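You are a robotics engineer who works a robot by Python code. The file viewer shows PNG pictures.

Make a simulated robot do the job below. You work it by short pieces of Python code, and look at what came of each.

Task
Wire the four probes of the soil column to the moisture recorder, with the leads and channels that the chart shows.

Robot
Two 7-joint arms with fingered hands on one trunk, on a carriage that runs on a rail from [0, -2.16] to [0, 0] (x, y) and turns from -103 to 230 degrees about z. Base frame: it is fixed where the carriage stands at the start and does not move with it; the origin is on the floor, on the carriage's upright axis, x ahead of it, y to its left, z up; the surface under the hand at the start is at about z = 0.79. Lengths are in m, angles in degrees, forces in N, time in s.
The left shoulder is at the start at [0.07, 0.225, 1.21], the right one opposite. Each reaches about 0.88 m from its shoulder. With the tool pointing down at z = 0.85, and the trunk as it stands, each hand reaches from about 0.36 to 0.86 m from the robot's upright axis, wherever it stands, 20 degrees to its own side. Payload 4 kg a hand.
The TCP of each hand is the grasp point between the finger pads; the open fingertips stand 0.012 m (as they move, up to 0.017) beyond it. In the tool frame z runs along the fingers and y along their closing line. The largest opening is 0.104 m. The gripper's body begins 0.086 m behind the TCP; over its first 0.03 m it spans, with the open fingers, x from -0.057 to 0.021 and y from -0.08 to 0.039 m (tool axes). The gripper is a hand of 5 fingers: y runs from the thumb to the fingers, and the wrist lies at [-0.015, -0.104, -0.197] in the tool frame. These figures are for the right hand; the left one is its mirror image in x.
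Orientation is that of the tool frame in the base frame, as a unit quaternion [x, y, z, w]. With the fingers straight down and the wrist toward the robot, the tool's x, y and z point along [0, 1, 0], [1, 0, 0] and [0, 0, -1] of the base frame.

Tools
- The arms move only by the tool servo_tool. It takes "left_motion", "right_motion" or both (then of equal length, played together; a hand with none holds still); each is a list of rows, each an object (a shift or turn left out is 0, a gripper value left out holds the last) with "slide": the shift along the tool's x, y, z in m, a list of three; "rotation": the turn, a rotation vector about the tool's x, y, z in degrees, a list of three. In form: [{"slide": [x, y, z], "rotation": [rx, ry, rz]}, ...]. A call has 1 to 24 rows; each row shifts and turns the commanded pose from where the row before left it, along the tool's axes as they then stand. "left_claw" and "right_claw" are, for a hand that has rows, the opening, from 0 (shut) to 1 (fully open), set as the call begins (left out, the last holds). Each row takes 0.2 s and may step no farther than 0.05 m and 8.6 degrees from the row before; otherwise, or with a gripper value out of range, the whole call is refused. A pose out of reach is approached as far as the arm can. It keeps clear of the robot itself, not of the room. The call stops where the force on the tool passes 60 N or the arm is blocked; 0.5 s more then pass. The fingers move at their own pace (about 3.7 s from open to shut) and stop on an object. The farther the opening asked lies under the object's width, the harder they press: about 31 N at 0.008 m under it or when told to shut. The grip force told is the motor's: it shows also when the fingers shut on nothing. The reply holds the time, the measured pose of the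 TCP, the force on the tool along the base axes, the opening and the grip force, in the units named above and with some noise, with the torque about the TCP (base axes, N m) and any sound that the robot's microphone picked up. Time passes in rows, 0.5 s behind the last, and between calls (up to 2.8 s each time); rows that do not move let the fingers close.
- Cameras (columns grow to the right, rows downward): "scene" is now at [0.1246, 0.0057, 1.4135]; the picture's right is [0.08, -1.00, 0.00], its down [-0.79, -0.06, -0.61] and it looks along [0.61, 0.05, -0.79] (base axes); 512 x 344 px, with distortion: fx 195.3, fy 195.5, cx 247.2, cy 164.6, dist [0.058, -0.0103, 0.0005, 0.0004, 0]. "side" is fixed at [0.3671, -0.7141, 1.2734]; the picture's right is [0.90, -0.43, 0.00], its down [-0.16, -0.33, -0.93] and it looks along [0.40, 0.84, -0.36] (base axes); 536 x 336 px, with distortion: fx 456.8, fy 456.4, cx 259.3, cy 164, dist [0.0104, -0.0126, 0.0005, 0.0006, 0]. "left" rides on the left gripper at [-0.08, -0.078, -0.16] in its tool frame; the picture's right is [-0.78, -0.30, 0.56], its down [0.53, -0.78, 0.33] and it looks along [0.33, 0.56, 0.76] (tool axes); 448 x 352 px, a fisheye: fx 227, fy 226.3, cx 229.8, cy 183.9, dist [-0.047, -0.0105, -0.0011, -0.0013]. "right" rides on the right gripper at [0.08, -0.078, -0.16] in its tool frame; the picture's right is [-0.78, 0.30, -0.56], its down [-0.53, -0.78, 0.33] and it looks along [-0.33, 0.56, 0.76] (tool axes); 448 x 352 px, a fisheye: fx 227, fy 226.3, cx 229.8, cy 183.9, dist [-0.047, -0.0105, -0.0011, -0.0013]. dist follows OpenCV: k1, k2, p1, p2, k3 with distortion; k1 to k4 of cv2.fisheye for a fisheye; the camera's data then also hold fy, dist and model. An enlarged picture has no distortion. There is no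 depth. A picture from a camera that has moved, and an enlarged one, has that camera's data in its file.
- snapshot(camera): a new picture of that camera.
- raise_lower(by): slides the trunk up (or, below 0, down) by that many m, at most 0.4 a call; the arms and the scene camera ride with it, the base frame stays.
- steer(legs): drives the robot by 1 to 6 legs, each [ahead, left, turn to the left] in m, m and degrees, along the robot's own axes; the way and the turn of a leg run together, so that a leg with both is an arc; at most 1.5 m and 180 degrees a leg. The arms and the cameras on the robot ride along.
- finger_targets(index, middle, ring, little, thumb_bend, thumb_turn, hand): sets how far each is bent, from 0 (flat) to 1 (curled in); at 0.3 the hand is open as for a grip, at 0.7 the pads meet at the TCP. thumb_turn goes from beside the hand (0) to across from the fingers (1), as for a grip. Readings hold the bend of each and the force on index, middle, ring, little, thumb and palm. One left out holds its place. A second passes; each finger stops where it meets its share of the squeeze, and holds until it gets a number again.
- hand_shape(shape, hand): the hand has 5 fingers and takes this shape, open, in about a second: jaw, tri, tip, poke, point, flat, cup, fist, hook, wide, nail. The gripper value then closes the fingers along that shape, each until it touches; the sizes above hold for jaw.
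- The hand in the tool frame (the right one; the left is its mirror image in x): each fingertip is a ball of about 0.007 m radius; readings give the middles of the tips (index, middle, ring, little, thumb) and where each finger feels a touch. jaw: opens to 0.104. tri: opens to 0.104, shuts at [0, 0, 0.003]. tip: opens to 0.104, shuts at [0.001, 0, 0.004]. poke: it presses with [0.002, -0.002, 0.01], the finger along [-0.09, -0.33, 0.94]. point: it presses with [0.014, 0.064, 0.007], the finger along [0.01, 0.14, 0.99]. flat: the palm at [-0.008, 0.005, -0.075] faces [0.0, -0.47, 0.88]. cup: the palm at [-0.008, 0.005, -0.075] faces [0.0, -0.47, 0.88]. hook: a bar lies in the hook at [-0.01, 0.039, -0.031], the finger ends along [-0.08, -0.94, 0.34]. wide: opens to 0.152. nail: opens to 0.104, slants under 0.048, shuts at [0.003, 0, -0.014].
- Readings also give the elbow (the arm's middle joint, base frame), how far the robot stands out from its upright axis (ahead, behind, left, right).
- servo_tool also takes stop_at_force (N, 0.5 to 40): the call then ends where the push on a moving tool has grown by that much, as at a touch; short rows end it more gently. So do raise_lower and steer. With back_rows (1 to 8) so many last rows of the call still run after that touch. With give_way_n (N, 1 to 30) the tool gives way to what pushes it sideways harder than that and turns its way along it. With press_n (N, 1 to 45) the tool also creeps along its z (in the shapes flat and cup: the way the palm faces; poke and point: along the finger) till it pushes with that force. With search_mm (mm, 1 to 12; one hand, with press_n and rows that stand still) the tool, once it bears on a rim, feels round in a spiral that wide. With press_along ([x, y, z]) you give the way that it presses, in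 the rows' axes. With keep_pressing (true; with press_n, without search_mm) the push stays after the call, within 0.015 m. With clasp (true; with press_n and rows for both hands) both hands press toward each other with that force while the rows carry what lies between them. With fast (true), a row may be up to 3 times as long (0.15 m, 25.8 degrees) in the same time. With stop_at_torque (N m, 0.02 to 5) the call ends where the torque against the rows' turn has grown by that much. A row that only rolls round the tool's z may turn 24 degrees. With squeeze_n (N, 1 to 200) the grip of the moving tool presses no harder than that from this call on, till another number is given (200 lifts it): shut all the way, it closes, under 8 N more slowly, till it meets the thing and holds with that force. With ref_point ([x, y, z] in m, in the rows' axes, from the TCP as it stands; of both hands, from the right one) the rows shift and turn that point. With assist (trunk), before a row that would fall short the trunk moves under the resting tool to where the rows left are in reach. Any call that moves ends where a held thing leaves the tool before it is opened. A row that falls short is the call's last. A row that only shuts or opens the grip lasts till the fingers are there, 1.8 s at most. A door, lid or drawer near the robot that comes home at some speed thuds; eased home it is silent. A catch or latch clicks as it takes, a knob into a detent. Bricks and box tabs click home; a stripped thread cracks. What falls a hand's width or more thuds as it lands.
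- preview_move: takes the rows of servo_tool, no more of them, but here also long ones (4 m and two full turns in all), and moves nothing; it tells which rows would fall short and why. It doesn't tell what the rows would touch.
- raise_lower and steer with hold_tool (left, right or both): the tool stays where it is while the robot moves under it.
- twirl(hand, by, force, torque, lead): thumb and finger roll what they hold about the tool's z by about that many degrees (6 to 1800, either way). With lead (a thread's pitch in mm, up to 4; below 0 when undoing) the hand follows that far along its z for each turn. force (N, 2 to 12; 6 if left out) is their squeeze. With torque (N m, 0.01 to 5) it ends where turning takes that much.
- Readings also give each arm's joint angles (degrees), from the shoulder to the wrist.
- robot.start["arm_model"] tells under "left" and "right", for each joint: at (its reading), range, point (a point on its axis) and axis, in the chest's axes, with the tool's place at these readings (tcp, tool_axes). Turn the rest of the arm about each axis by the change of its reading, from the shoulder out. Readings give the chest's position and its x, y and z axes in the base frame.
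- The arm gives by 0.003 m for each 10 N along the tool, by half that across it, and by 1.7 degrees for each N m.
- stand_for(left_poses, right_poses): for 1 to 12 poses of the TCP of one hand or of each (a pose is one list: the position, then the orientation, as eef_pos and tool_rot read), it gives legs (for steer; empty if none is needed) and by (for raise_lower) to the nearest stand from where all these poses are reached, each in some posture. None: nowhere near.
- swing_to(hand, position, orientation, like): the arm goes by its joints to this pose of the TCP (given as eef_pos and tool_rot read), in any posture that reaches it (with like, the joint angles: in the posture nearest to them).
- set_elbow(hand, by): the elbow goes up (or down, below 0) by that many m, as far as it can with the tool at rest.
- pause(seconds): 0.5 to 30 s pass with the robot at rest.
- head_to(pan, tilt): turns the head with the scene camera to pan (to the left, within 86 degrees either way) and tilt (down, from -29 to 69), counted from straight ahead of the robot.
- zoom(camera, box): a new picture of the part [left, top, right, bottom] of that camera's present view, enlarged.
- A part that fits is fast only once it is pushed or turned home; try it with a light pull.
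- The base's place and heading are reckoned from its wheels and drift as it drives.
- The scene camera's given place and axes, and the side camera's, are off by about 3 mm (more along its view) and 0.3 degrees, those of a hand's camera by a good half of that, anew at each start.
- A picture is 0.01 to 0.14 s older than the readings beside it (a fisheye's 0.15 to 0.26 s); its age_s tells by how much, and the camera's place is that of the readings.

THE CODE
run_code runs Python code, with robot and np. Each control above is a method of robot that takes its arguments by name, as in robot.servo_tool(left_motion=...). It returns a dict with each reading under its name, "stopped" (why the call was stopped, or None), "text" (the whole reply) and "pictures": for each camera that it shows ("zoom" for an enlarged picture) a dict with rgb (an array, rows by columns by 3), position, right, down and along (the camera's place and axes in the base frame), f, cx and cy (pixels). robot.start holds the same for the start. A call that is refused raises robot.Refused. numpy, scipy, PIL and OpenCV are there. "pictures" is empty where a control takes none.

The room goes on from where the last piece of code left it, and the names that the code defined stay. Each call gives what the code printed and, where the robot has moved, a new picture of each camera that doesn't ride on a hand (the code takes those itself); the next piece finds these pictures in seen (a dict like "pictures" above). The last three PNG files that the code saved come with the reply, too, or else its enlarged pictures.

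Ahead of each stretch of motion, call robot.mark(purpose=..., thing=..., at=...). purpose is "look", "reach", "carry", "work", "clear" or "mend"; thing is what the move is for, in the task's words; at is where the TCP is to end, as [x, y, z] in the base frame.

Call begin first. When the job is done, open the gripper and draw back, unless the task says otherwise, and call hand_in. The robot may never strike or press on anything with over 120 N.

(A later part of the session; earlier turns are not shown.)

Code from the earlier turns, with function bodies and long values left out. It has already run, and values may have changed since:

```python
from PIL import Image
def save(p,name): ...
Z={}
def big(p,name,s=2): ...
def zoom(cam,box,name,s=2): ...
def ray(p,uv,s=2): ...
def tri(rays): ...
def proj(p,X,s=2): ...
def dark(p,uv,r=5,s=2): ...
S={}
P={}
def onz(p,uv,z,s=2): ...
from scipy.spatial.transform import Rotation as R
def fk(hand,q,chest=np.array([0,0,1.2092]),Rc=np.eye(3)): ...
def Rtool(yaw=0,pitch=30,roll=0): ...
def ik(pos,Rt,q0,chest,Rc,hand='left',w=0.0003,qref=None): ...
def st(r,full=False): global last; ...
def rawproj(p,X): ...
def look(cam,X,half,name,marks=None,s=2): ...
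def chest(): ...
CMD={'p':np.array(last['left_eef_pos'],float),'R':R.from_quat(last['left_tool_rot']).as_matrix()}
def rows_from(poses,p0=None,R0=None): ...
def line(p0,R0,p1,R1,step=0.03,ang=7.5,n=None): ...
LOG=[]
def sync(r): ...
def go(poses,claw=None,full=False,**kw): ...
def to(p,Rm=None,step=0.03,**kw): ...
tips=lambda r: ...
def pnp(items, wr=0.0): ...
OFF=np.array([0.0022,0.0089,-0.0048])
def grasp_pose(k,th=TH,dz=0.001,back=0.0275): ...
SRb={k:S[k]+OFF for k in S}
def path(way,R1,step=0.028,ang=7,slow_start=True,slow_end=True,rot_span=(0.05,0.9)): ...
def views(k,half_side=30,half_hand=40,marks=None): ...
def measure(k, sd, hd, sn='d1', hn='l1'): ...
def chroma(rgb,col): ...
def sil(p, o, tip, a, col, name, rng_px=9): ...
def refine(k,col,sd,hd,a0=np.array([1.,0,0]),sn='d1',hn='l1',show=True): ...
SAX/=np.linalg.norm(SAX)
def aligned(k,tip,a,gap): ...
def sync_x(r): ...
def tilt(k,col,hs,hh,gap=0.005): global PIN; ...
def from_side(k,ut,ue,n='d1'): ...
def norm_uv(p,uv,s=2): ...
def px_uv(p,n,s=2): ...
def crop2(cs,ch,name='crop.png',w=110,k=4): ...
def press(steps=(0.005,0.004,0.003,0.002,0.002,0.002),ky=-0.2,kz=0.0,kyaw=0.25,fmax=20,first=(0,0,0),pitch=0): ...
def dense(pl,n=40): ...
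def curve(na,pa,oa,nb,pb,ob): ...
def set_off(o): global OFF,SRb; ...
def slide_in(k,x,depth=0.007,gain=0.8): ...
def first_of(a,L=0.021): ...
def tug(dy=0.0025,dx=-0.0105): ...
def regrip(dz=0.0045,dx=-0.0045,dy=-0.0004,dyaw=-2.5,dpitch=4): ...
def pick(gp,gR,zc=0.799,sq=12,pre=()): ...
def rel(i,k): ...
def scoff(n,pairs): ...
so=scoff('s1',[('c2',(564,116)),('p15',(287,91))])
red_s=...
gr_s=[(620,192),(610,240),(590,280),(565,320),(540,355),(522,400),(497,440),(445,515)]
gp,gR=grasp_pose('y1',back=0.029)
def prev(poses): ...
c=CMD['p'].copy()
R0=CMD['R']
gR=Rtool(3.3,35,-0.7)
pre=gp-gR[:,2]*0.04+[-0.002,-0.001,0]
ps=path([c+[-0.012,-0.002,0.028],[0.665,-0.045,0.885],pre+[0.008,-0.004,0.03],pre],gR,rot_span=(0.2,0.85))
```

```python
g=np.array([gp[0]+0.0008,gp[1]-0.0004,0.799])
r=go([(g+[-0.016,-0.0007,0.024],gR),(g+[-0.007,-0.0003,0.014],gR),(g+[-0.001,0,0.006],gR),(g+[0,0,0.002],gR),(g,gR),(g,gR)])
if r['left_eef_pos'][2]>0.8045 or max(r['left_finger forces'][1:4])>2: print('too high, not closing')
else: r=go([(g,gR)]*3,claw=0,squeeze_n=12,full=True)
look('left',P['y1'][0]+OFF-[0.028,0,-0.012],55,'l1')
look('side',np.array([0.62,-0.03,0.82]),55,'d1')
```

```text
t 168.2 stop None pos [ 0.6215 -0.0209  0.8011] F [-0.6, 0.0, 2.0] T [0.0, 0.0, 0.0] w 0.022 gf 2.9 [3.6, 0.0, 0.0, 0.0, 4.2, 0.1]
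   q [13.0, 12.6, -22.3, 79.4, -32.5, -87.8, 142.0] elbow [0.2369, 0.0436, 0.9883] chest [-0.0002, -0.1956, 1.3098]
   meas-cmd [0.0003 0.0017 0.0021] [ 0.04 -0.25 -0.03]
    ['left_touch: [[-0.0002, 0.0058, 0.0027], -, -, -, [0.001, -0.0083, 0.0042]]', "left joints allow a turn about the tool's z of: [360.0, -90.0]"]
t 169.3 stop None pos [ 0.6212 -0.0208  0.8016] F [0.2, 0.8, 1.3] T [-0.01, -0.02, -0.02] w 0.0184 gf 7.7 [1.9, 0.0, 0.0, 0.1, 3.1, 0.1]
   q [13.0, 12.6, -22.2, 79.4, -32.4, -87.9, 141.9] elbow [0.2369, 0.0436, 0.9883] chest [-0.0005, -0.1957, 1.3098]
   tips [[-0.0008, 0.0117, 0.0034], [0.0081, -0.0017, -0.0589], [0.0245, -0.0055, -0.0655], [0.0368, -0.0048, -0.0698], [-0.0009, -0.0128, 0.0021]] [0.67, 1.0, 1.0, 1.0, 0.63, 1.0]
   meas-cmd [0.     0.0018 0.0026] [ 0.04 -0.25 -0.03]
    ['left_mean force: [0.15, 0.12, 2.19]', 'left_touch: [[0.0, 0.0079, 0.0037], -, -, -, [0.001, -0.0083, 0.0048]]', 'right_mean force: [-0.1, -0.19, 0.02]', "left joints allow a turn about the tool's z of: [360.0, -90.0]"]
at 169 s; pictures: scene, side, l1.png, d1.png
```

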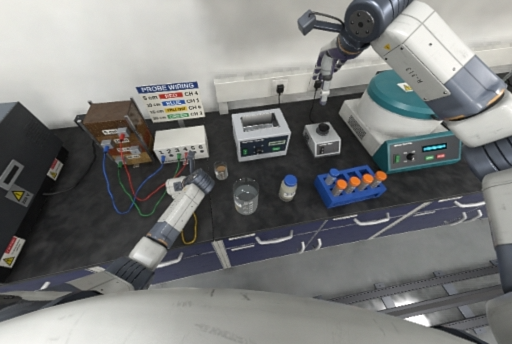

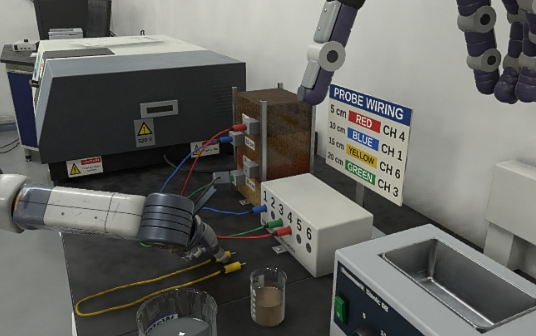

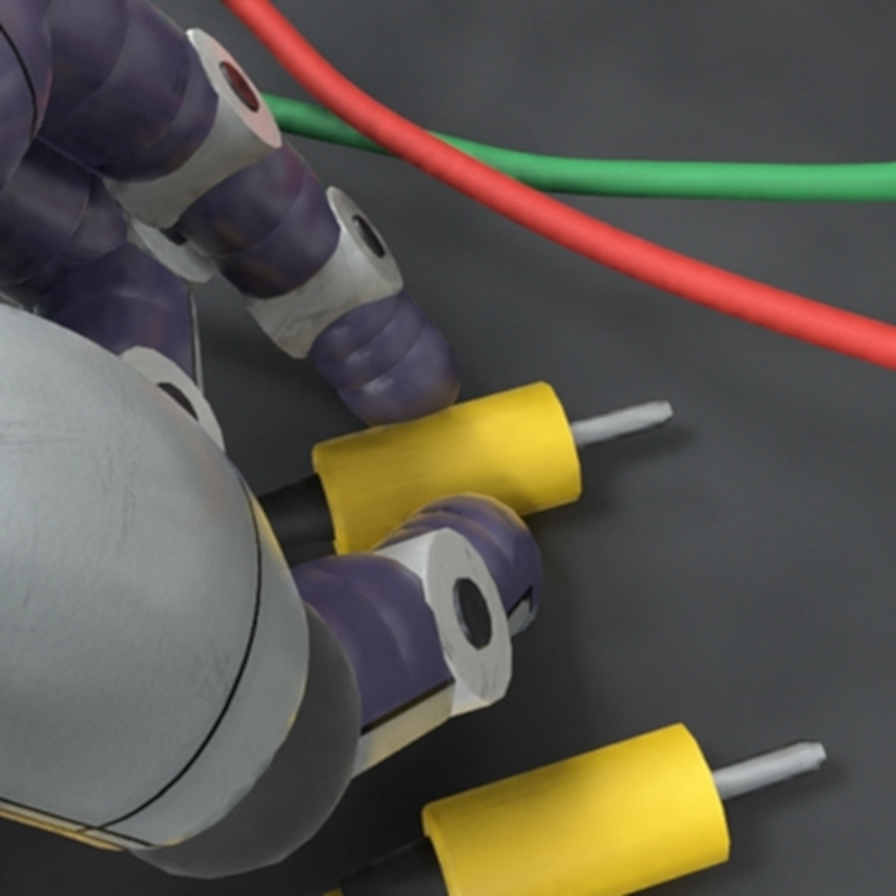

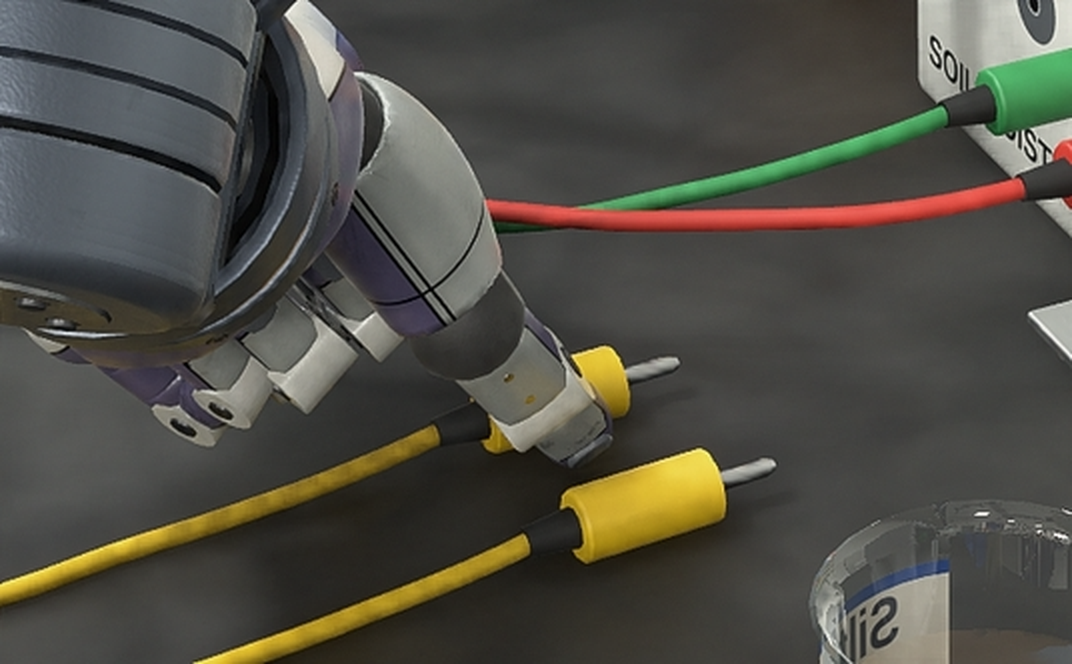

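```python
for i,l in enumerate(LOG):
    if l['left_eef_pos'][2]<0.815 or (i>0 and LOG[i-1]['left_eef_pos'][2]<0.815) or i>len(LOG)-5:
        T=np.array(l['left_fingertips'])
        print(i,l.get('time'),np.round(l['left_eef_pos'],4),'F',l['left_ft_force'],[ (k,l[k]) for k in l if k.startswith('left') and ('width' in k or 'grip' in k)],l['left_finger forces'],T[0],T[4])
print(LOG[-1]['text'])
```

```text
1 None [0.6714 0.2259 0.8021] F [0.1, 0.3, 0.4] [('left_gripper_width', 0.0228)] [0.0, 0.0, 0.1, 0.1, 0.4, 0.0] [-0.0004  0.0177  0.0036] [-0.0005 -0.0203  0.0028]
2 None [0.6742 0.2272 0.8023] F [-1.1, 1.6, 3.0] [('left_gripper_width', 0.0099)] [12.4, 0.1, 0.0, 0.0, 11.5, 0.0] [-0.0017  0.0118  0.0047] [-0.0013 -0.0108  0.0041]
3 None [0.7058 0.2215 0.9425] F [-0.7, 0.2, -0.8] [('left_gripper_width', 0.0084)] [8.3, 0.1, 0.0, 0.1, 8.6, 0.0] [-0.0016  0.0106  0.0039] [ 0.     -0.0107  0.0026]
18 None [0.6658 0.1796 0.8021] F [-0.9, 0.5, 8.5] [('left_gripper_width', 0.0186)] [7.9, 0.0, 0.0, 0.1, 0.5, 0.0] [-0.0006  0.0166  0.0042] [ 0.     -0.0183  0.0029]
19 None [0.6656 0.1794 0.8017] F [0.2, 0.6, 3.4] [('left_gripper_width', 0.0103)] [11.1, 0.0, 0.0, 0.1, 8.8, 0.0] [-0.0014  0.0118  0.0039] [ 0.0008 -0.0112  0.0033]
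20 None [0.7093 0.0476 0.8475] F [0.3, 0.0, 0.1] [('left_gripper_width', 0.0099)] [3.6, 0.0, 0.1, 0.0, 3.7, 0.0] [-0.0014  0.0118  0.0039] [-0.0004 -0.012   0.0028]
40 None [0.6021 0.1066 0.8069] F [-0.1, -0.4, 0.3] [('left_gripper_width', 0.024)] [0.0, 0.0, 0.1, 0.0, 0.1, 0.0] [0.0006 0.0176 0.0046] [ 0.0009 -0.0184  0.0029]
41 None [0.6038 0.1059 0.804 ] F [0.3, 0.9, 1.4] [('left_gripper_width', 0.0182)] [6.7, 0.0, 0.1, 0.0, 6.2, 0.1] [-0.0016  0.0113  0.0015] [-0.0005 -0.0111  0.0011]
42 None [0.6041 0.1063 0.8032] F [-0.1, 0.6, 3.4] [('left_gripper_width', 0.0139)] [4.3, 0.1, 0.1, 0.0, 3.9, 0.1] [-0.0003  0.0112  0.0024] [-0.0013 -0.0105  0.0017]
43 None [0.6037 0.1042 0.8024] F [-0.3, -2.7, 4.1] [('left_gripper_width', 0.0208)] [4.2, 0.0, 0.1, 0.0, 0.1, 0.0] [-0.0001  0.0151  0.0041] [-0.0006 -0.0181  0.0031]
44 None [0.6036 0.1042 0.8024] F [0.0, -1.4, 4.2] [('left_gripper_width', 0.0219)] [2.4, 0.0, 0.0, 0.1, 2.5, 0.1] [-0.0004  0.0168  0.0042] [-0.0006 -0.0181  0.0031]
45 None [0.6041 0.1054 0.801 ] F [0.0, 0.3, 3.2] [('left_gripper_width', 0.0148)] [9.4, 0.1, 0.1, 0.0, 9.6, 0.1] [-0.0011  0.0102  0.003 ] [-0.0015 -0.0113  0.0017]
46 None [0.7072 0.2204 0.8468] F [-0.5, -0.2, -0.2] [('left_gripper_width', 0.0086)] [4.4, 0.0, 0.0, 0.1, 4.5, 0.0] [-0.0009  0.0116  0.0041] [-0.0005 -0.0116  0.0029]
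63 None [0.6259 0.066  0.8023] F [-0.9, 0.0, 4.8] [('left_gripper_width', 0.0236)] [2.6, 0.1, 0.1, 0.0, 2.5, 0.1] [-0.0017  0.0179  0.004 ] [-0.0005 -0.0191  0.003 ]
64 None [0.6264 0.0647 0.8007] F [-0.5, -0.2, 3.1] [('left_gripper_width', 0.0163)] [8.5, 0.1, 0.0, 0.1, 9.4, 0.0] [-0.0014  0.0116  0.002 ] [-0.0025 -0.0119  0.002 ]
65 None [ 0.707  -0.0246  0.845 ] F [0.0, -0.9, 0.1] [('left_gripper_width', 0.0121)] [3.7, 0.0, 0.1, 0.1, 3.6, 0.1] [-0.0011  0.0107  0.0032] [-0.0007 -0.0119  0.0028]
79 None [0.7336 0.1312 0.8019] F [-1.6, 0.0, 7.0] [('left_gripper_width', 0.0209)] [2.9, 0.1, 0.1, 0.1, 3.5, 0.0] [-0.0002  0.0186  0.0037] [-0.0004 -0.0184  0.0036]
80 None [0.7352 0.1296 0.8029] F [-0.8, -1.3, 5.1] [('left_gripper_width', 0.0072)] [13.2, 0.0, 0.0, 0.1, 14.3, 0.0] [-0.0014  0.0106  0.0039] [-0.0021 -0.0133  0.0033]
81 None [0.7089 0.1436 0.9971] F [0.5, 0.9, 0.1] [('left_gripper_width', 0.0081)] [5.3, 0.0, 0.0, 0.0, 5.4, 0.0] [-0.001   0.0106  0.0039] [-0.0008 -0.0141  0.0037]
95 None [0.6741 0.0565 0.8021] F [-0.5, 0.3, 3.3] [('left_gripper_width', 0.0214)] [1.1, 0.0, 0.0, 0.1, 2.9, 0.0] [-0.0005  0.0181  0.0039] [-0.0015 -0.0191  0.0037]
96 None [0.6744 0.0561 0.8027] F [-1.2, -0.3, 3.8] [('left_gripper_width', 0.0)] [0.1, 0.0, 0.1, 0.0, 0.0, 0.1] [-0.0022  0.0034  0.0037] [-0.0008 -0.0072  0.005 ]
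97 None [0.6481 0.0542 0.8024] F [0.4, 0.0, 3.4] [('left_gripper_width', 0.0)] [0.1, 0.0, 0.0, 0.0, 0.0, 0.0] [-0.0022  0.0034  0.0037] [-0.0008 -0.0072  0.005 ]
98 None [0.5858 0.0556 0.8035] F [-0.1, -0.4, 1.4] [('left_gripper_width', 0.0)] [0.0, 0.1, 0.0, 0.1, 0.0, 0.0] [-0.0022  0.0034  0.0037] [-0.0008 -0.0072  0.005 ]
99 None [0.6011 0.0571 0.8205] F [-0.6, 0.0, 0.7] [('left_gripper_width', 0.0197)] [0.1, 0.0, 0.1, 0.1, 0.1, 0.0] [-0.0009  0.0182  0.0041] [ 0.0008 -0.019   0.0035]
100 None [0.6531 0.0507 0.8023] F [-1.2, -1.0, 5.5] [('left_gripper_width', 0.0203)] [2.9, 0.0, 0.0, 0.0, 2.6, 0.1] [-0.0009  0.0182  0.0041] [ 0.0004 -0.0183  0.003 ]
101 None [0.6544 0.0475 0.8032] F [-1.0, -0.6, 6.1] [('left_gripper_width', 0.0015)] [14.0, 0.0, 0.0, 0.0, 14.7, 0.0] [-0.0015  0.0103  0.0038] [-0.001  -0.0118  0.0035]
102 None [ 0.7029 -0.0547  0.8465] F [0.4, 0.1, 0.7] [('left_gripper_width', 0.0)] [6.8, 0.1, 0.1, 0.1, 7.3, 0.0] [-0.0011  0.0107  0.0049] [-0.001  -0.0118  0.0035]
114 None [ 0.725  -0.0592  0.8444] F [-0.7, -0.3, 0.8] [('left_gripper_width', 0.0251)] [0.0, 0.0, 0.1, 0.0, 0.0, 0.0] [0.0004 0.0191 0.0033] [ 0.     -0.0193  0.0036]
115 None [ 0.5945 -0.0237  0.835 ] F [0.2, -0.1, -0.3] [('left_gripper_width', 0.0241)] [0.1, 0.0, 0.0, 0.1, 0.1, 0.0] [0.0002 0.018  0.004 ] [ 0.     -0.0193  0.0036]
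116 None [ 0.6215 -0.0209  0.8011] F [-0.6, 0.0, 2.0] [('left_gripper_width', 0.022)] [3.6, 0.0, 0.0, 0.0, 4.2, 0.1] [-0.0008  0.0111  0.0019] [-0.0009 -0.0127  0.0015]
117 None [ 0.6212 -0.0208  0.8016] F [0.2, 0.8, 1.3] [('left_gripper_width', 0.0184)] [1.9, 0.0, 0.0, 0.1, 3.1, 0.1] [-0.0008  0.0117  0.0034] [-0.0009 -0.0128  0.0021]
clock: 169.3
left_eef_pos: [0.6212, -0.0208, 0.8016]
left_tool_rot: [-0.029, 0.953, 0.003, 0.303]
left_ft_force: [0.2, 0.8, 1.3]
left_mean force: [0.15, 0.12, 2.19]
left_wrist_torque: [-0.01, -0.02, -0.02]
left_gripper_width: 0.0184
left_finger_force: 7.7
left_shape: tip
left_bend: [0.67, 1.0, 1.0, 1.0, 0.63, 1.0]
left_finger forces: [1.9, 0.0, 0.0, 0.1, 3.1, 0.1]
left_fingertips: [[-0.0008, 0.0117, 0.0034], [0.0081, -0.0017, -0.0589], [0.0245, -0.0055, -0.0655], [0.0368, -0.0048, -0.0698], [-0.0009, -0.0128, 0.0021]]
left_touch: [[0.0, 0.0079, 0.0037], -, -, -, [0.001, -0.0083, 0.0048]]
left_joint angles: [13.0, 12.6, -22.2, 79.4, -32.4, -87.9, 141.9]
left_elbow: [0.2369, 0.0436, 0.9883]
right_eef_pos: [0.5672, -0.5066, 1.2153]
right_tool_rot: [0.795, 0.607, 0.001, 0.0]
right_ft_force: [-0.7, 0.5, 0.0]
right_mean force: [-0.1, -0.19, 0.02]
right_wrist_torque: [0.0, 0.03, -0.02]
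right_gripper_width: 0.1037
right_finger_force: 0.0
right_shape: jaw
right_bend: [0.3, 0.3, 0.3, 0.3, 0.3, 0.97]
right_finger forces: [0.0, 0.0, 0.0, 0.0, 0.0, 0.0]
right_fingertips: [[0.0059, 0.0581, 0.0035], [-0.0102, 0.0597, 0.0051], [-0.0283, 0.0591, -0.0005], [-0.0434, 0.0574, -0.0189], [-0.0005, -0.0596, 0.0024]]
right_joint angles: [79.1, 33.0, -56.6, 96.0, -128.2, 95.5, -130.8]
right_elbow: [0.2433, -0.6727, 1.2653]
left joints allow a turn about the tool's z of: [360.0, -90.0]
trunk travel left (down, up): [-0.805, 0.135]
robot x, y, heading: [-0.0, -0.1943, -15.2]
stands out: [0.706, 0.231, 0.434, 2.14]
chest position: [-0.0005, -0.1957, 1.3098]
chest axes: [[0.9645, -0.2641, 0.0003], [0.2641, 0.9645, 0.0002], [-0.0003, -0.0002, 1.0]]
head pan, tilt: [4.4, 52.4]
at 169 s; pictures: none, as the robot has not moved
```

```python
r=go([(g,gR)]*2,claw=0,squeeze_n=13,full=True)
```

```text
t 170.2 stop None pos [ 0.6204 -0.0215  0.8013] F [-0.6, -0.2, 2.6] T [-0.02, 0.02, -0.02] w 0.0173 gf 10.0 [3.7, 0.0, 0.1, 0.1, 4.5, 0.1]
   q [13.0, 12.6, -22.2, 79.4, -32.4, -87.9, 141.9] elbow [0.2369, 0.0436, 0.9883] chest [-0.0005, -0.1957, 1.3098]
   tips [[-0.0011, 0.0111, 0.0029], [0.0081, -0.0017, -0.0589], [0.0247, -0.0046, -0.0658], [0.0368, -0.0048, -0.0698], [-0.0009, -0.0128, 0.0021]] [0.68, 1.0, 1.0, 1.0, 0.64, 1.0]
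   meas-cmd [-0.0008  0.0011  0.0023] [ 0.04 -0.25 -0.03]
    ['left_mean force: [-0.04, -0.1, 2.34]', 'left_touch: [[0.0001, 0.0059, 0.0046], -, -, -, [0.0002, -0.0082, 0.0039]]', 'right_mean force: [-0.07, 0.25, -0.47]', "left joints allow a turn about the tool's z of: [360.0, -90.0]"]
at 170 s; pictures: scene, side
```

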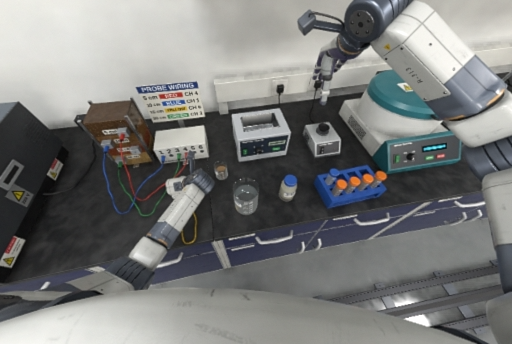

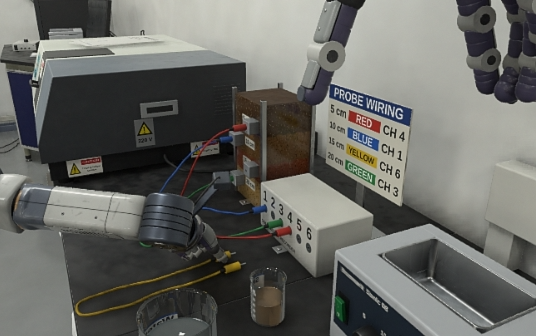

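```python
set_off([0.003,0.007,-0.004])
TIP0=np.array([-0.0235,0,0.0215])
R15=Rtool(0,35,18)
tgt=SRb['p15']-SAX*0.006-R15@TIP0
robot.mark(purpose='carry',thing='yellow plug to the 15 cm probe',at=[float(v) for v in tgt])
ps=[(g+[-0.001,0,0.005],gR),(g+[-0.006,-0.001,0.011],gR),(g+[-0.016,-0.003,0.018],gR),(g+[-0.027,-0.005,0.030],gR),(g+[-0.030,-0.004,0.050],gR),(g+[-0.024,0.003,0.072],gR)]
r=go(ps,claw=0,squeeze_n=16,full=True)
views('p15',60,70)
look('scene',np.array([0.55,0.0,0.85]),85,'s1')
```

```text
t 171.8 stop None pos [ 0.5952 -0.0166  0.8699] F [0.1, 0.2, -0.1] T [0.0, 0.01, -0.05] w 0.0137 gf 6.7 [4.4, 0.0, 0.1, 0.0, 4.5, 0.0]
   q [9.8, 15.1, -21.0, 96.5, -31.6, -98.9, 134.4] elbow [0.2191, 0.0601, 0.9878] chest [0.0, -0.1954, 1.3096]
   tips [[-0.0011, 0.0111, 0.0029], [0.0081, -0.0017, -0.0589], [0.0247, -0.0046, -0.0658], [0.0368, -0.0048, -0.0698], [-0.0011, -0.0117, 0.0021]] [0.67, 1.0, 1.0, 1.0, 0.66, 1.0]
   meas-cmd [-0.002   0.003  -0.0011] [ 0.17 -0.03 -0.1 ]
    ['left_touch: [[0.0007, 0.0062, 0.0044], -, -, -, [-0.0003, -0.0059, 0.0046]]', "left joints allow a turn about the tool's z of: [200.0, -90.0]"]
at 172 s; pictures: scene, side, d1.png, l1.png, s1.png
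```

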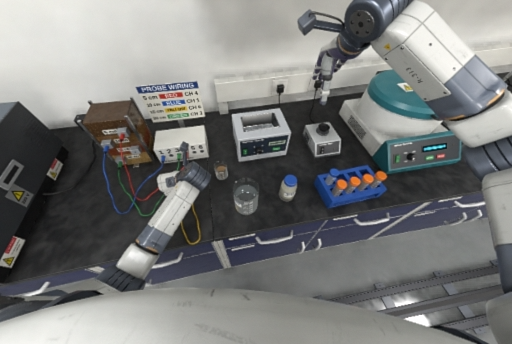

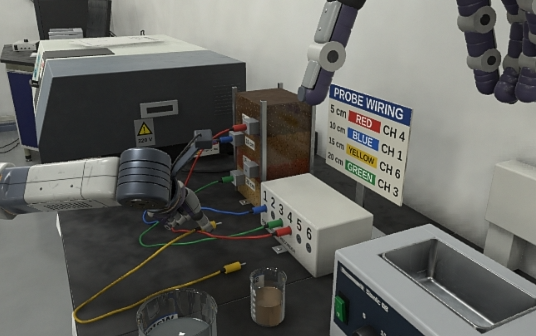

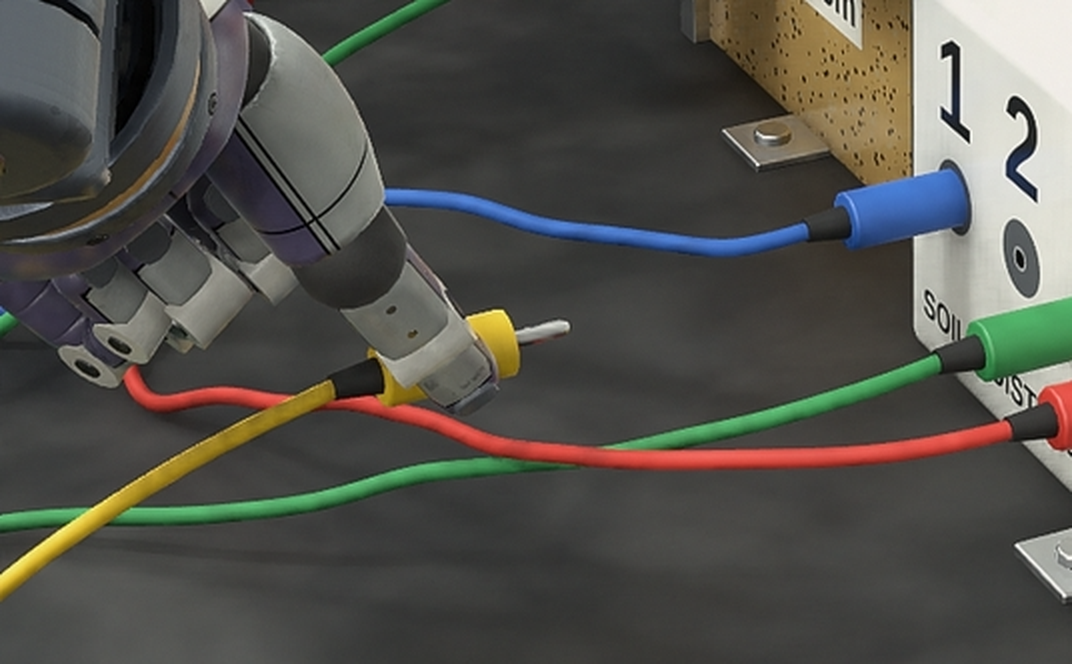

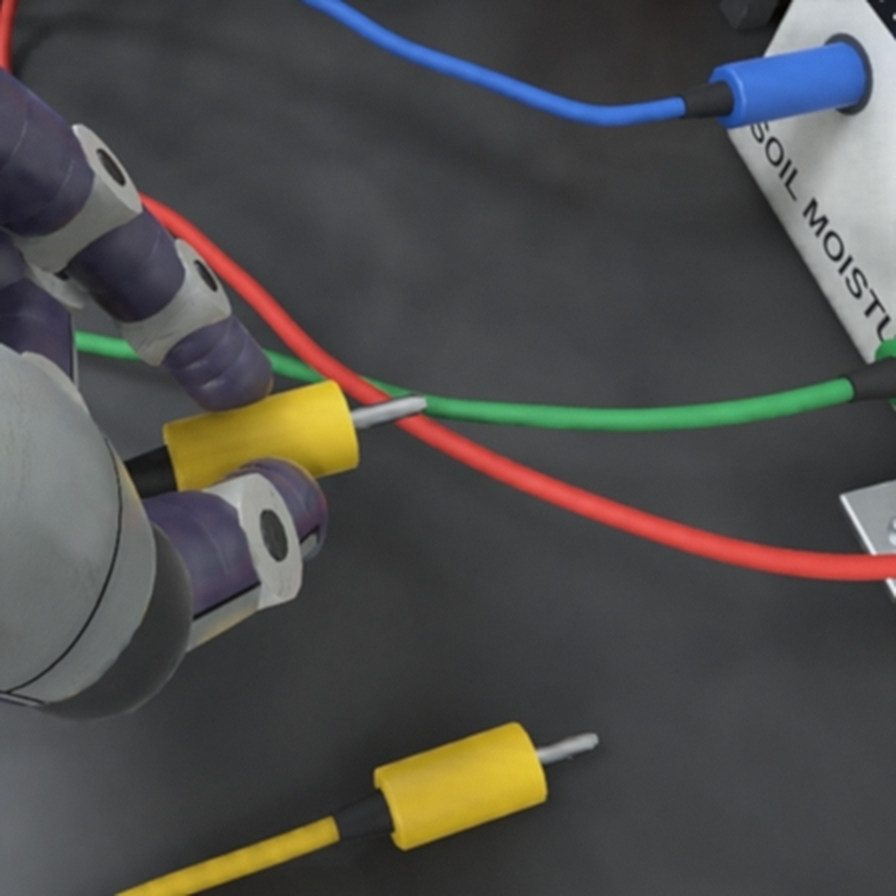

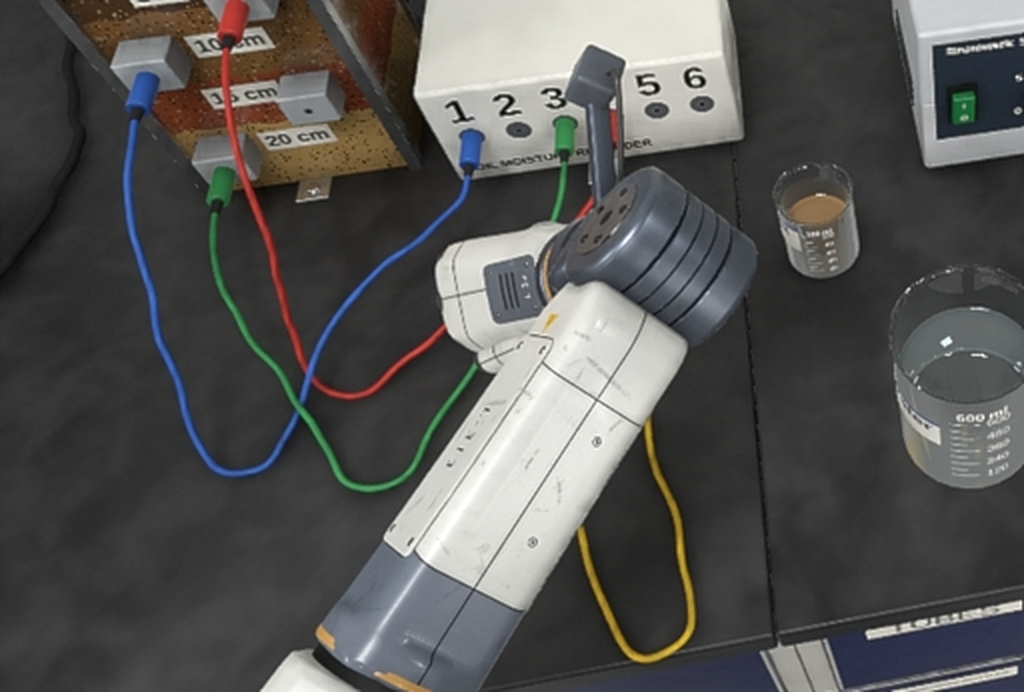

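```python
tgt=SRb['p15']-SAX*0.008-R15@TIP0
ps=path([[0.63,0.012,0.902],[0.68,0.07,0.908],[0.699,0.112,0.901],tgt],R15,step=0.024,rot_span=(0.05,0.75))
r=go(ps+[ps[-1]],full=True)
views('p15')
look('side',np.array([0.62,0.03,0.88]),130,'d2')
```

```text
t 174.6 stop None pos [0.7042 0.1413 0.8949] F [-0.5, 0.4, 0.7] T [0.03, 0.01, 0.01] w 0.0137 gf 6.8 [4.3, 0.0, 0.0, 0.1, 4.6, 0.0]
   q [20.3, 28.6, -19.7, 76.4, -31.7, -84.4, 126.2] elbow [0.2862, 0.1227, 1.0299] chest [-0.0001, -0.1956, 1.3096]
   tips [[-0.0011, 0.0111, 0.0029], [0.0081, -0.0017, -0.0589], [0.0247, -0.0046, -0.0658], [0.0368, -0.0048, -0.0698], [-0.0011, -0.0117, 0.0021]] [0.67, 1.0, 1.0, 1.0, 0.66, 1.0]
   meas-cmd [-0.0021  0.0022 -0.    ] [ 0.2  -0.09 -0.31]
    ['left_touch: [[0.0003, 0.0073, 0.0039], -, -, -, [0.0008, -0.006, 0.0038]]', "left joints allow a turn about the tool's z of: [360.0, -220.0]"]
at 175 s; pictures: scene, side, d1.png, l1.png, d2.png
```

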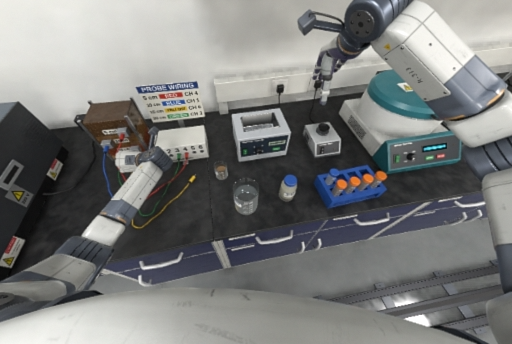

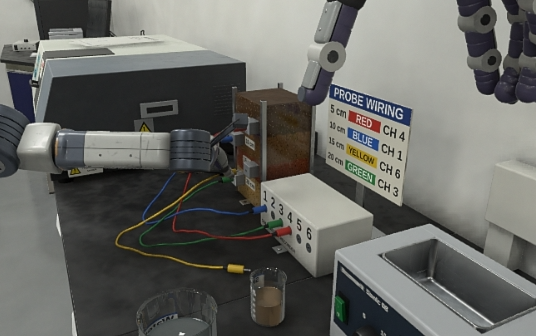

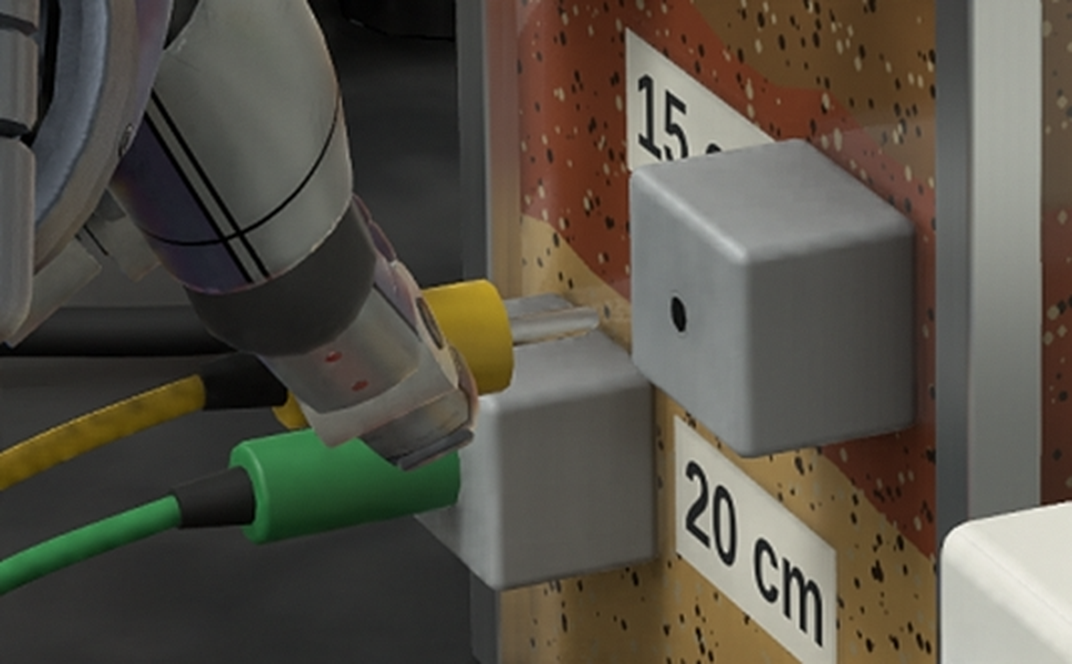

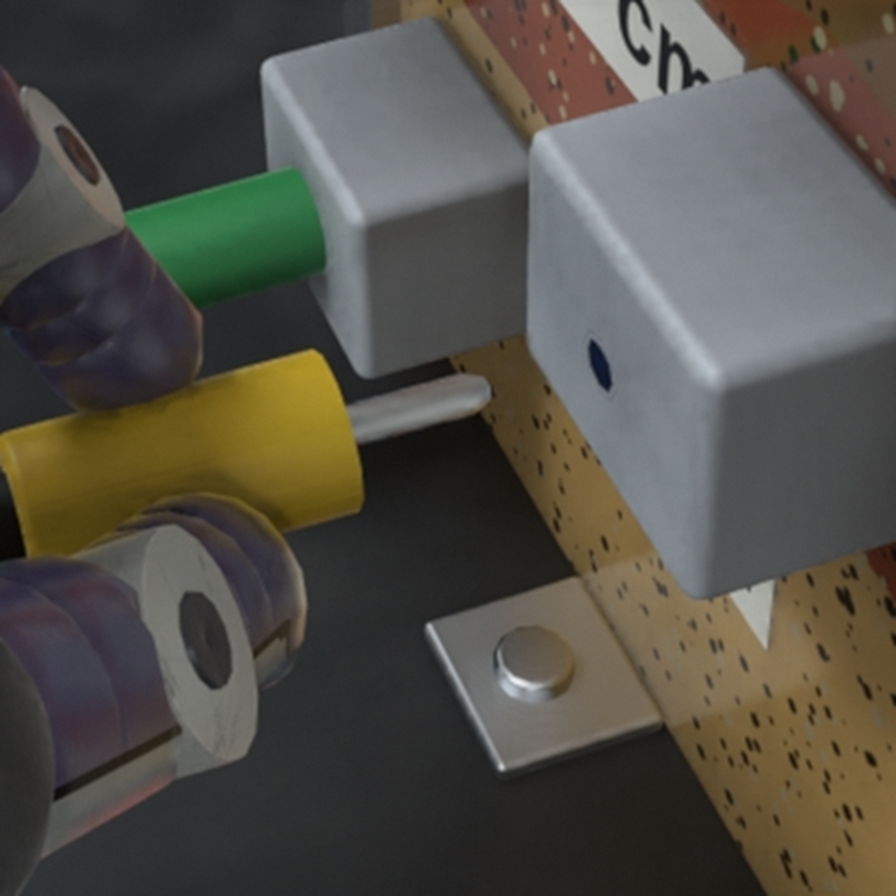

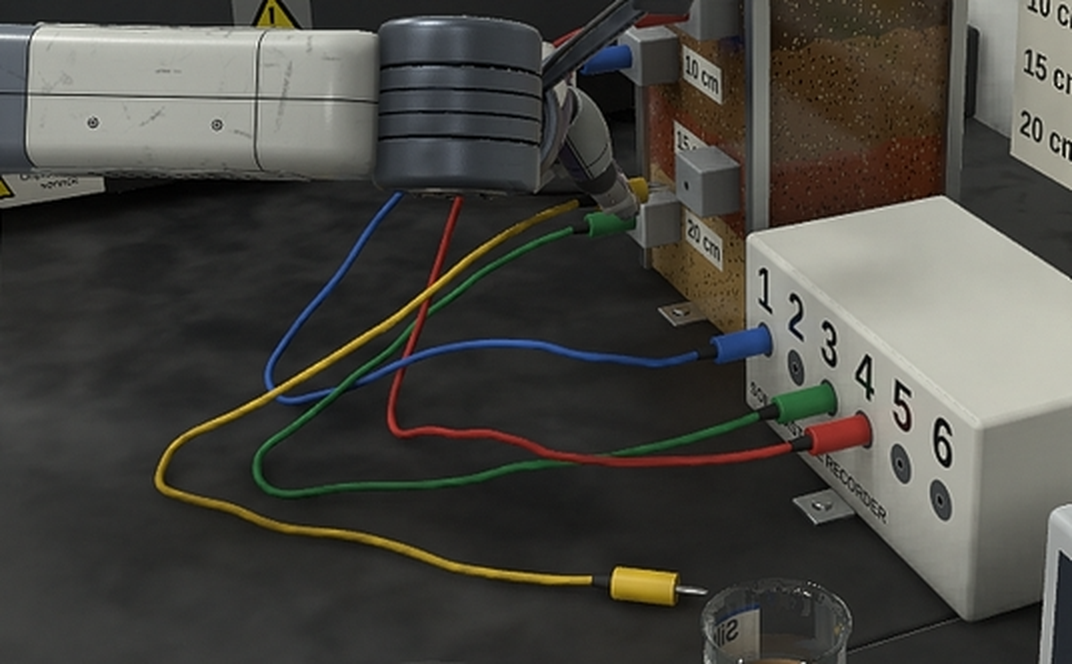

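```python
x,a=refine('p15','y',dict(hole=(679,314),tip=(598,317)),dict(hole=(599,365),tip=(489,390)))
p1,R1=aligned('p15',x,a,0.002); print(p1-CMD['p'],np.degrees(R.from_matrix(R1@CMD['R'].T).as_rotvec()))
p=robot.snapshot(camera='left')['pictures']['left']; Image.fromarray(p['rgb']).resize((896,704),Image.LANCZOS).save('lraw.png')
look('scene',np.array([0.68,0.14,0.95]),40,'s1')
```

```text
tip-hole mm [-10.96  -0.48   1.73] res [ 0.29 -0.13  0.  ] yaw -1.71 pitch up 0.01 rad 0.00686 n [16, 29] med 0.024
tip in tool [-0.0221  0.0001  0.0183]
[ 0.009  -0.0005 -0.0017] [-0.      0.0119  1.9426]
at 175 s; pictures: fit.png, lraw.png, s1.png
```

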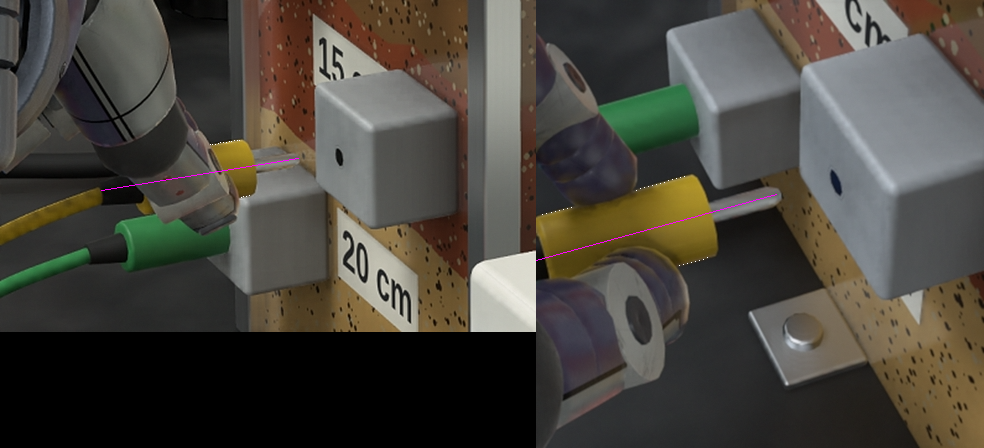

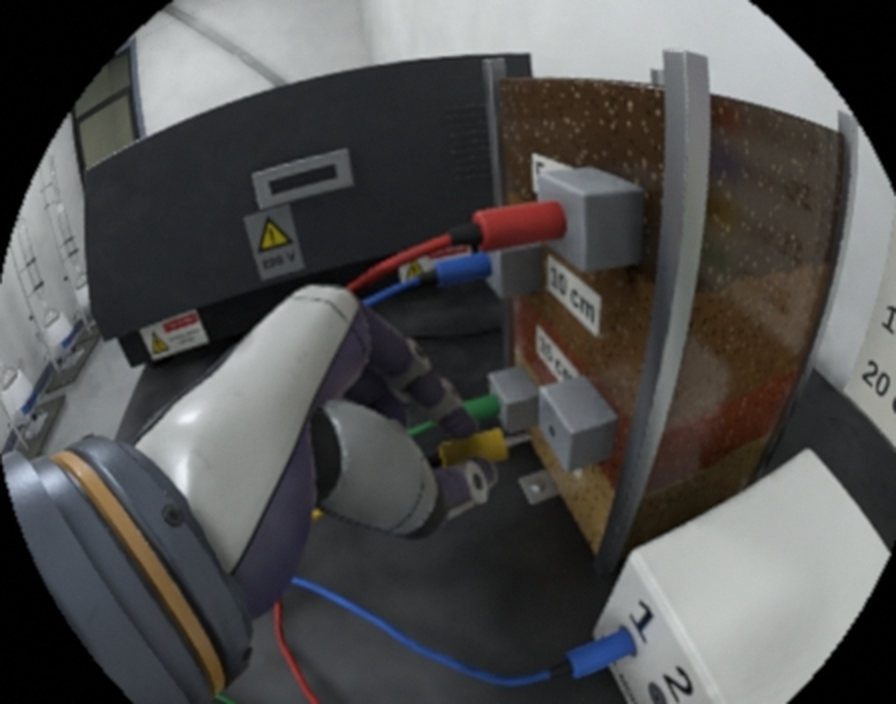

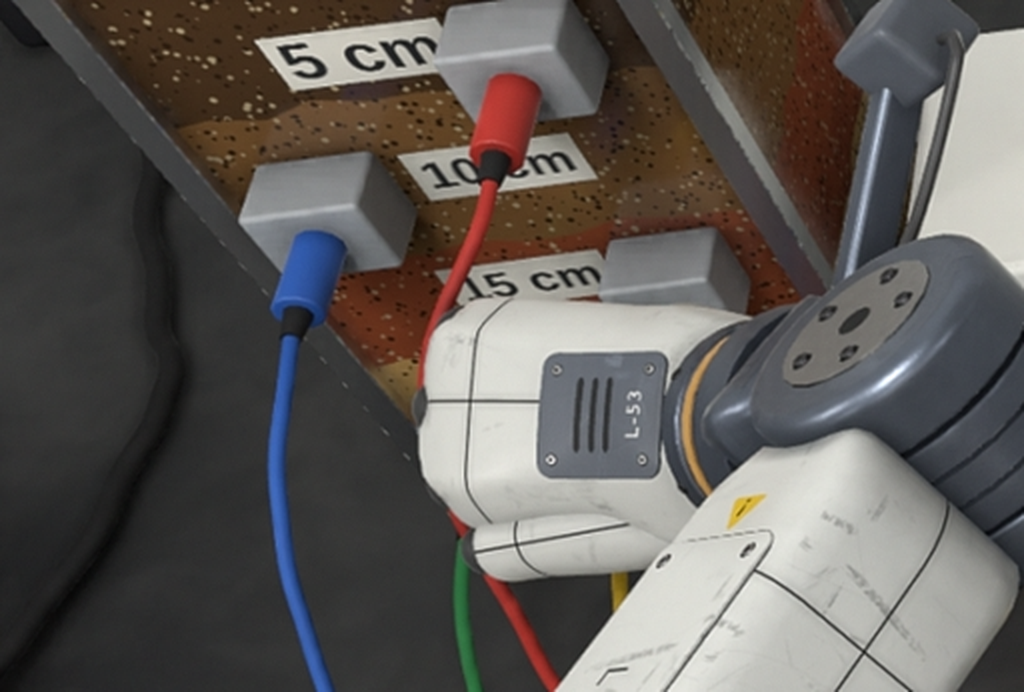

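```python
robot.mark(purpose='work',thing='yellow plug into the 15 cm probe',at=[float(v) for v in p1+[0.014,0,0]])
r=go(line(CMD['p'],CMD['R'],p1,R1,n=2)+[(p1,R1)]*2)
views('p15')
```

```text
t 175.5 stop None pos [0.7159 0.1375 0.8948] F [-0.2, -0.4, -0.6] T [-0.02, -0.05, 0.04] w 0.0137 gf 7.1 [4.2, 0.1, 0.0, 0.0, 4.5, 0.1]
   q [23.2, 26.8, -20.0, 72.0, -32.9, -84.8, 127.2] elbow [0.2998, 0.106, 1.0355] chest [-0.0003, -0.1955, 1.3096]
   meas-cmd [ 0.0006 -0.0011  0.0016] [ 0.2  -0.21  0.04]
    ['left_mean force: [-0.7, -0.36, -0.37]', 'left_touch: [[0.0001, 0.0075, 0.0044], -, -, -, [0.0001, -0.006, 0.0035]]', 'right_mean force: [0.34, -0.05, 0.14]', "left joints allow a turn about the tool's z of: [140.0, -220.0]"]
at 176 s; pictures: scene, side, d1.png, l1.png
```

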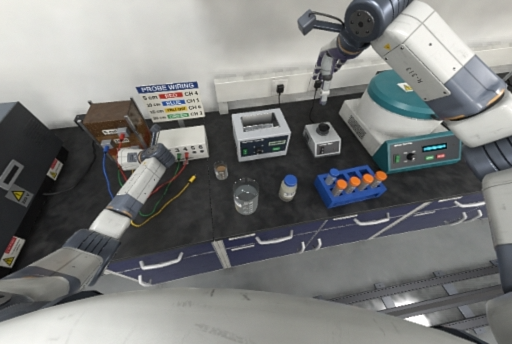

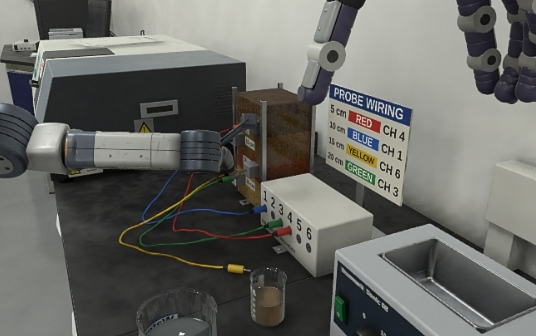

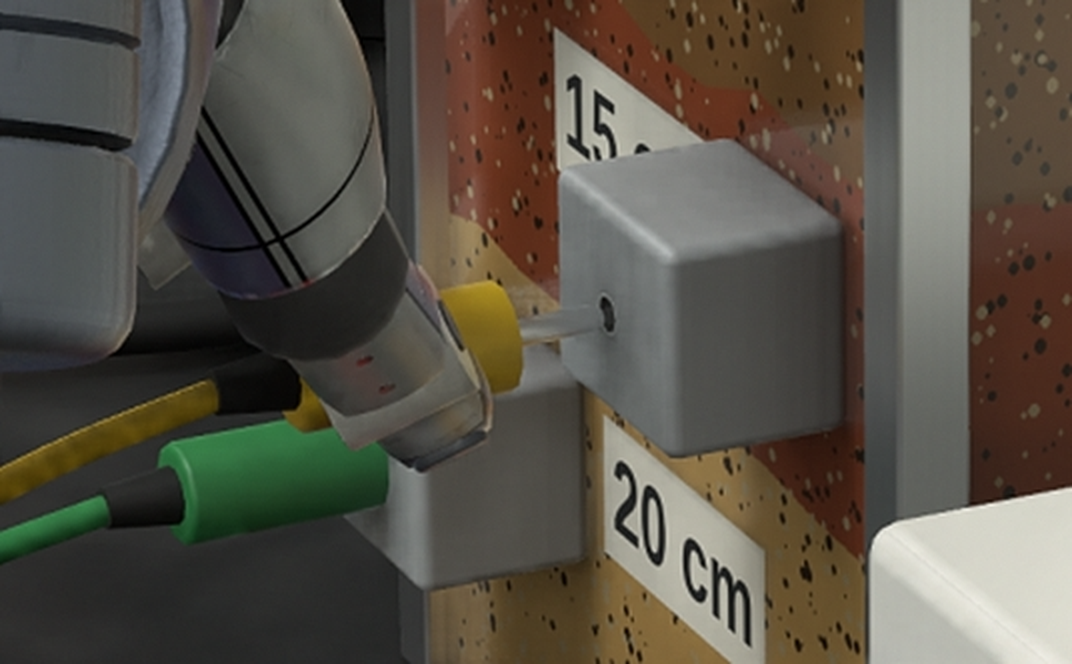

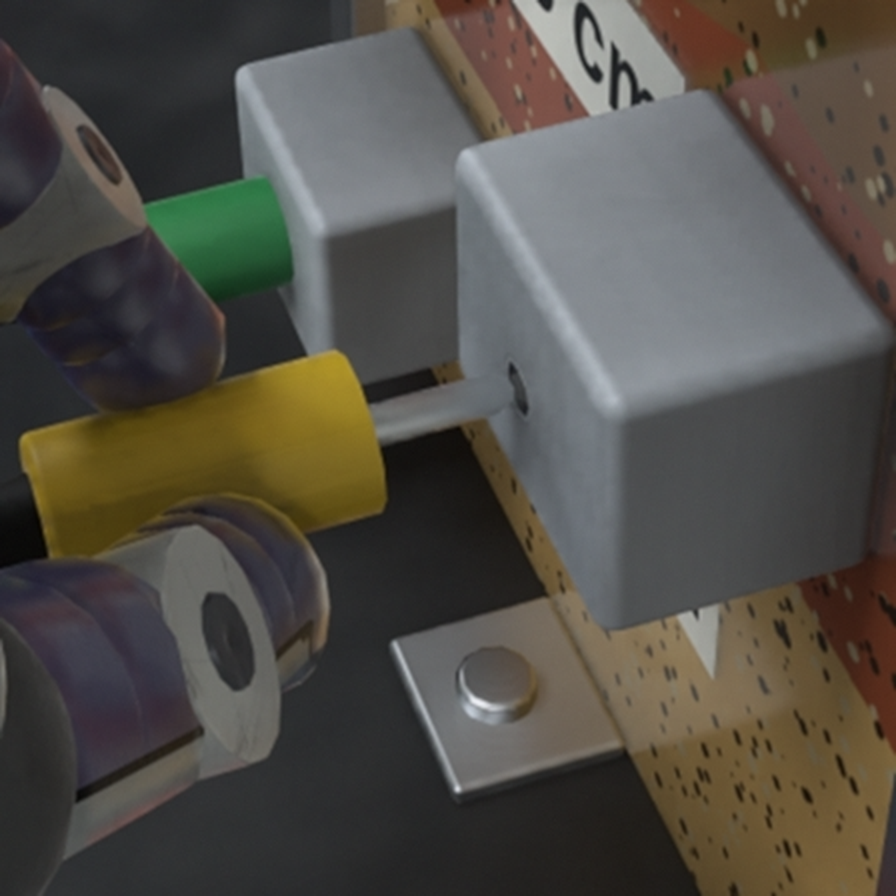

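```python
x,a=refine('p15','y',dict(hole=(607,314),tip=(602,318)),dict(hole=(517,389),tip=(511,390)),show=False)
r=slide_in('p15',x,depth=0.0095,gain=0.7)
rel(len(LOG)-2,'p15'); rel(len(LOG)-1,'p15')
views('p15')
```

```text
tip-hole mm [-0.28  0.81 -0.76] res [ 0.04 -0.02 -0.  ] yaw 0.49 pitch up -0.16 rad 0.00692 n [13, 32] med 0.034
tip in tool [-0.023   0.0006  0.0201]
t 176.8 stop None pos [0.7221 0.1399 0.8946] F [-5.5, -0.2, 0.8] T [0.02, -0.03, 0.05] w 0.0141 gf 15.7 [8.9, 0.0, 0.1, 0.0, 8.9, 0.0]
   q [24.7, 26.3, -20.1, 69.8, -33.1, -83.9, 127.1] elbow [0.3037, 0.1044, 1.0365] chest [-0.0016, -0.1961, 1.3094]
   meas-cmd [-0.003   0.0018  0.0009] [ 0.34 -0.09 -0.02]
    ['left_touch: [[0.0005, 0.0074, 0.0038], -, -, -, [0.0028, -0.0061, 0.0029]]', "left joints allow a turn about the tool's z of: [360.0, -210.0]"]
121 p15 tcp [-30.   -2.9   3.8] idx [-27.8   8.3   5.6] thb [-27.5 -13.6  -0.9] F [-0.2, -0.4, -0.6] 4.2 ytool [-0.034  0.949  0.312] z [ 0.567  0.275 -0.776]
122 p15 tcp [-23.8  -0.5   3.6] idx [-21.6  10.7   5.5] thb [-23.3  -9.9  -2.2] F [-5.5, -0.2, 0.8] 8.9 ytool [-0.032  0.949  0.315] z [ 0.566  0.277 -0.777]
at 177 s; pictures: scene, side, d1.png, l1.png
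```

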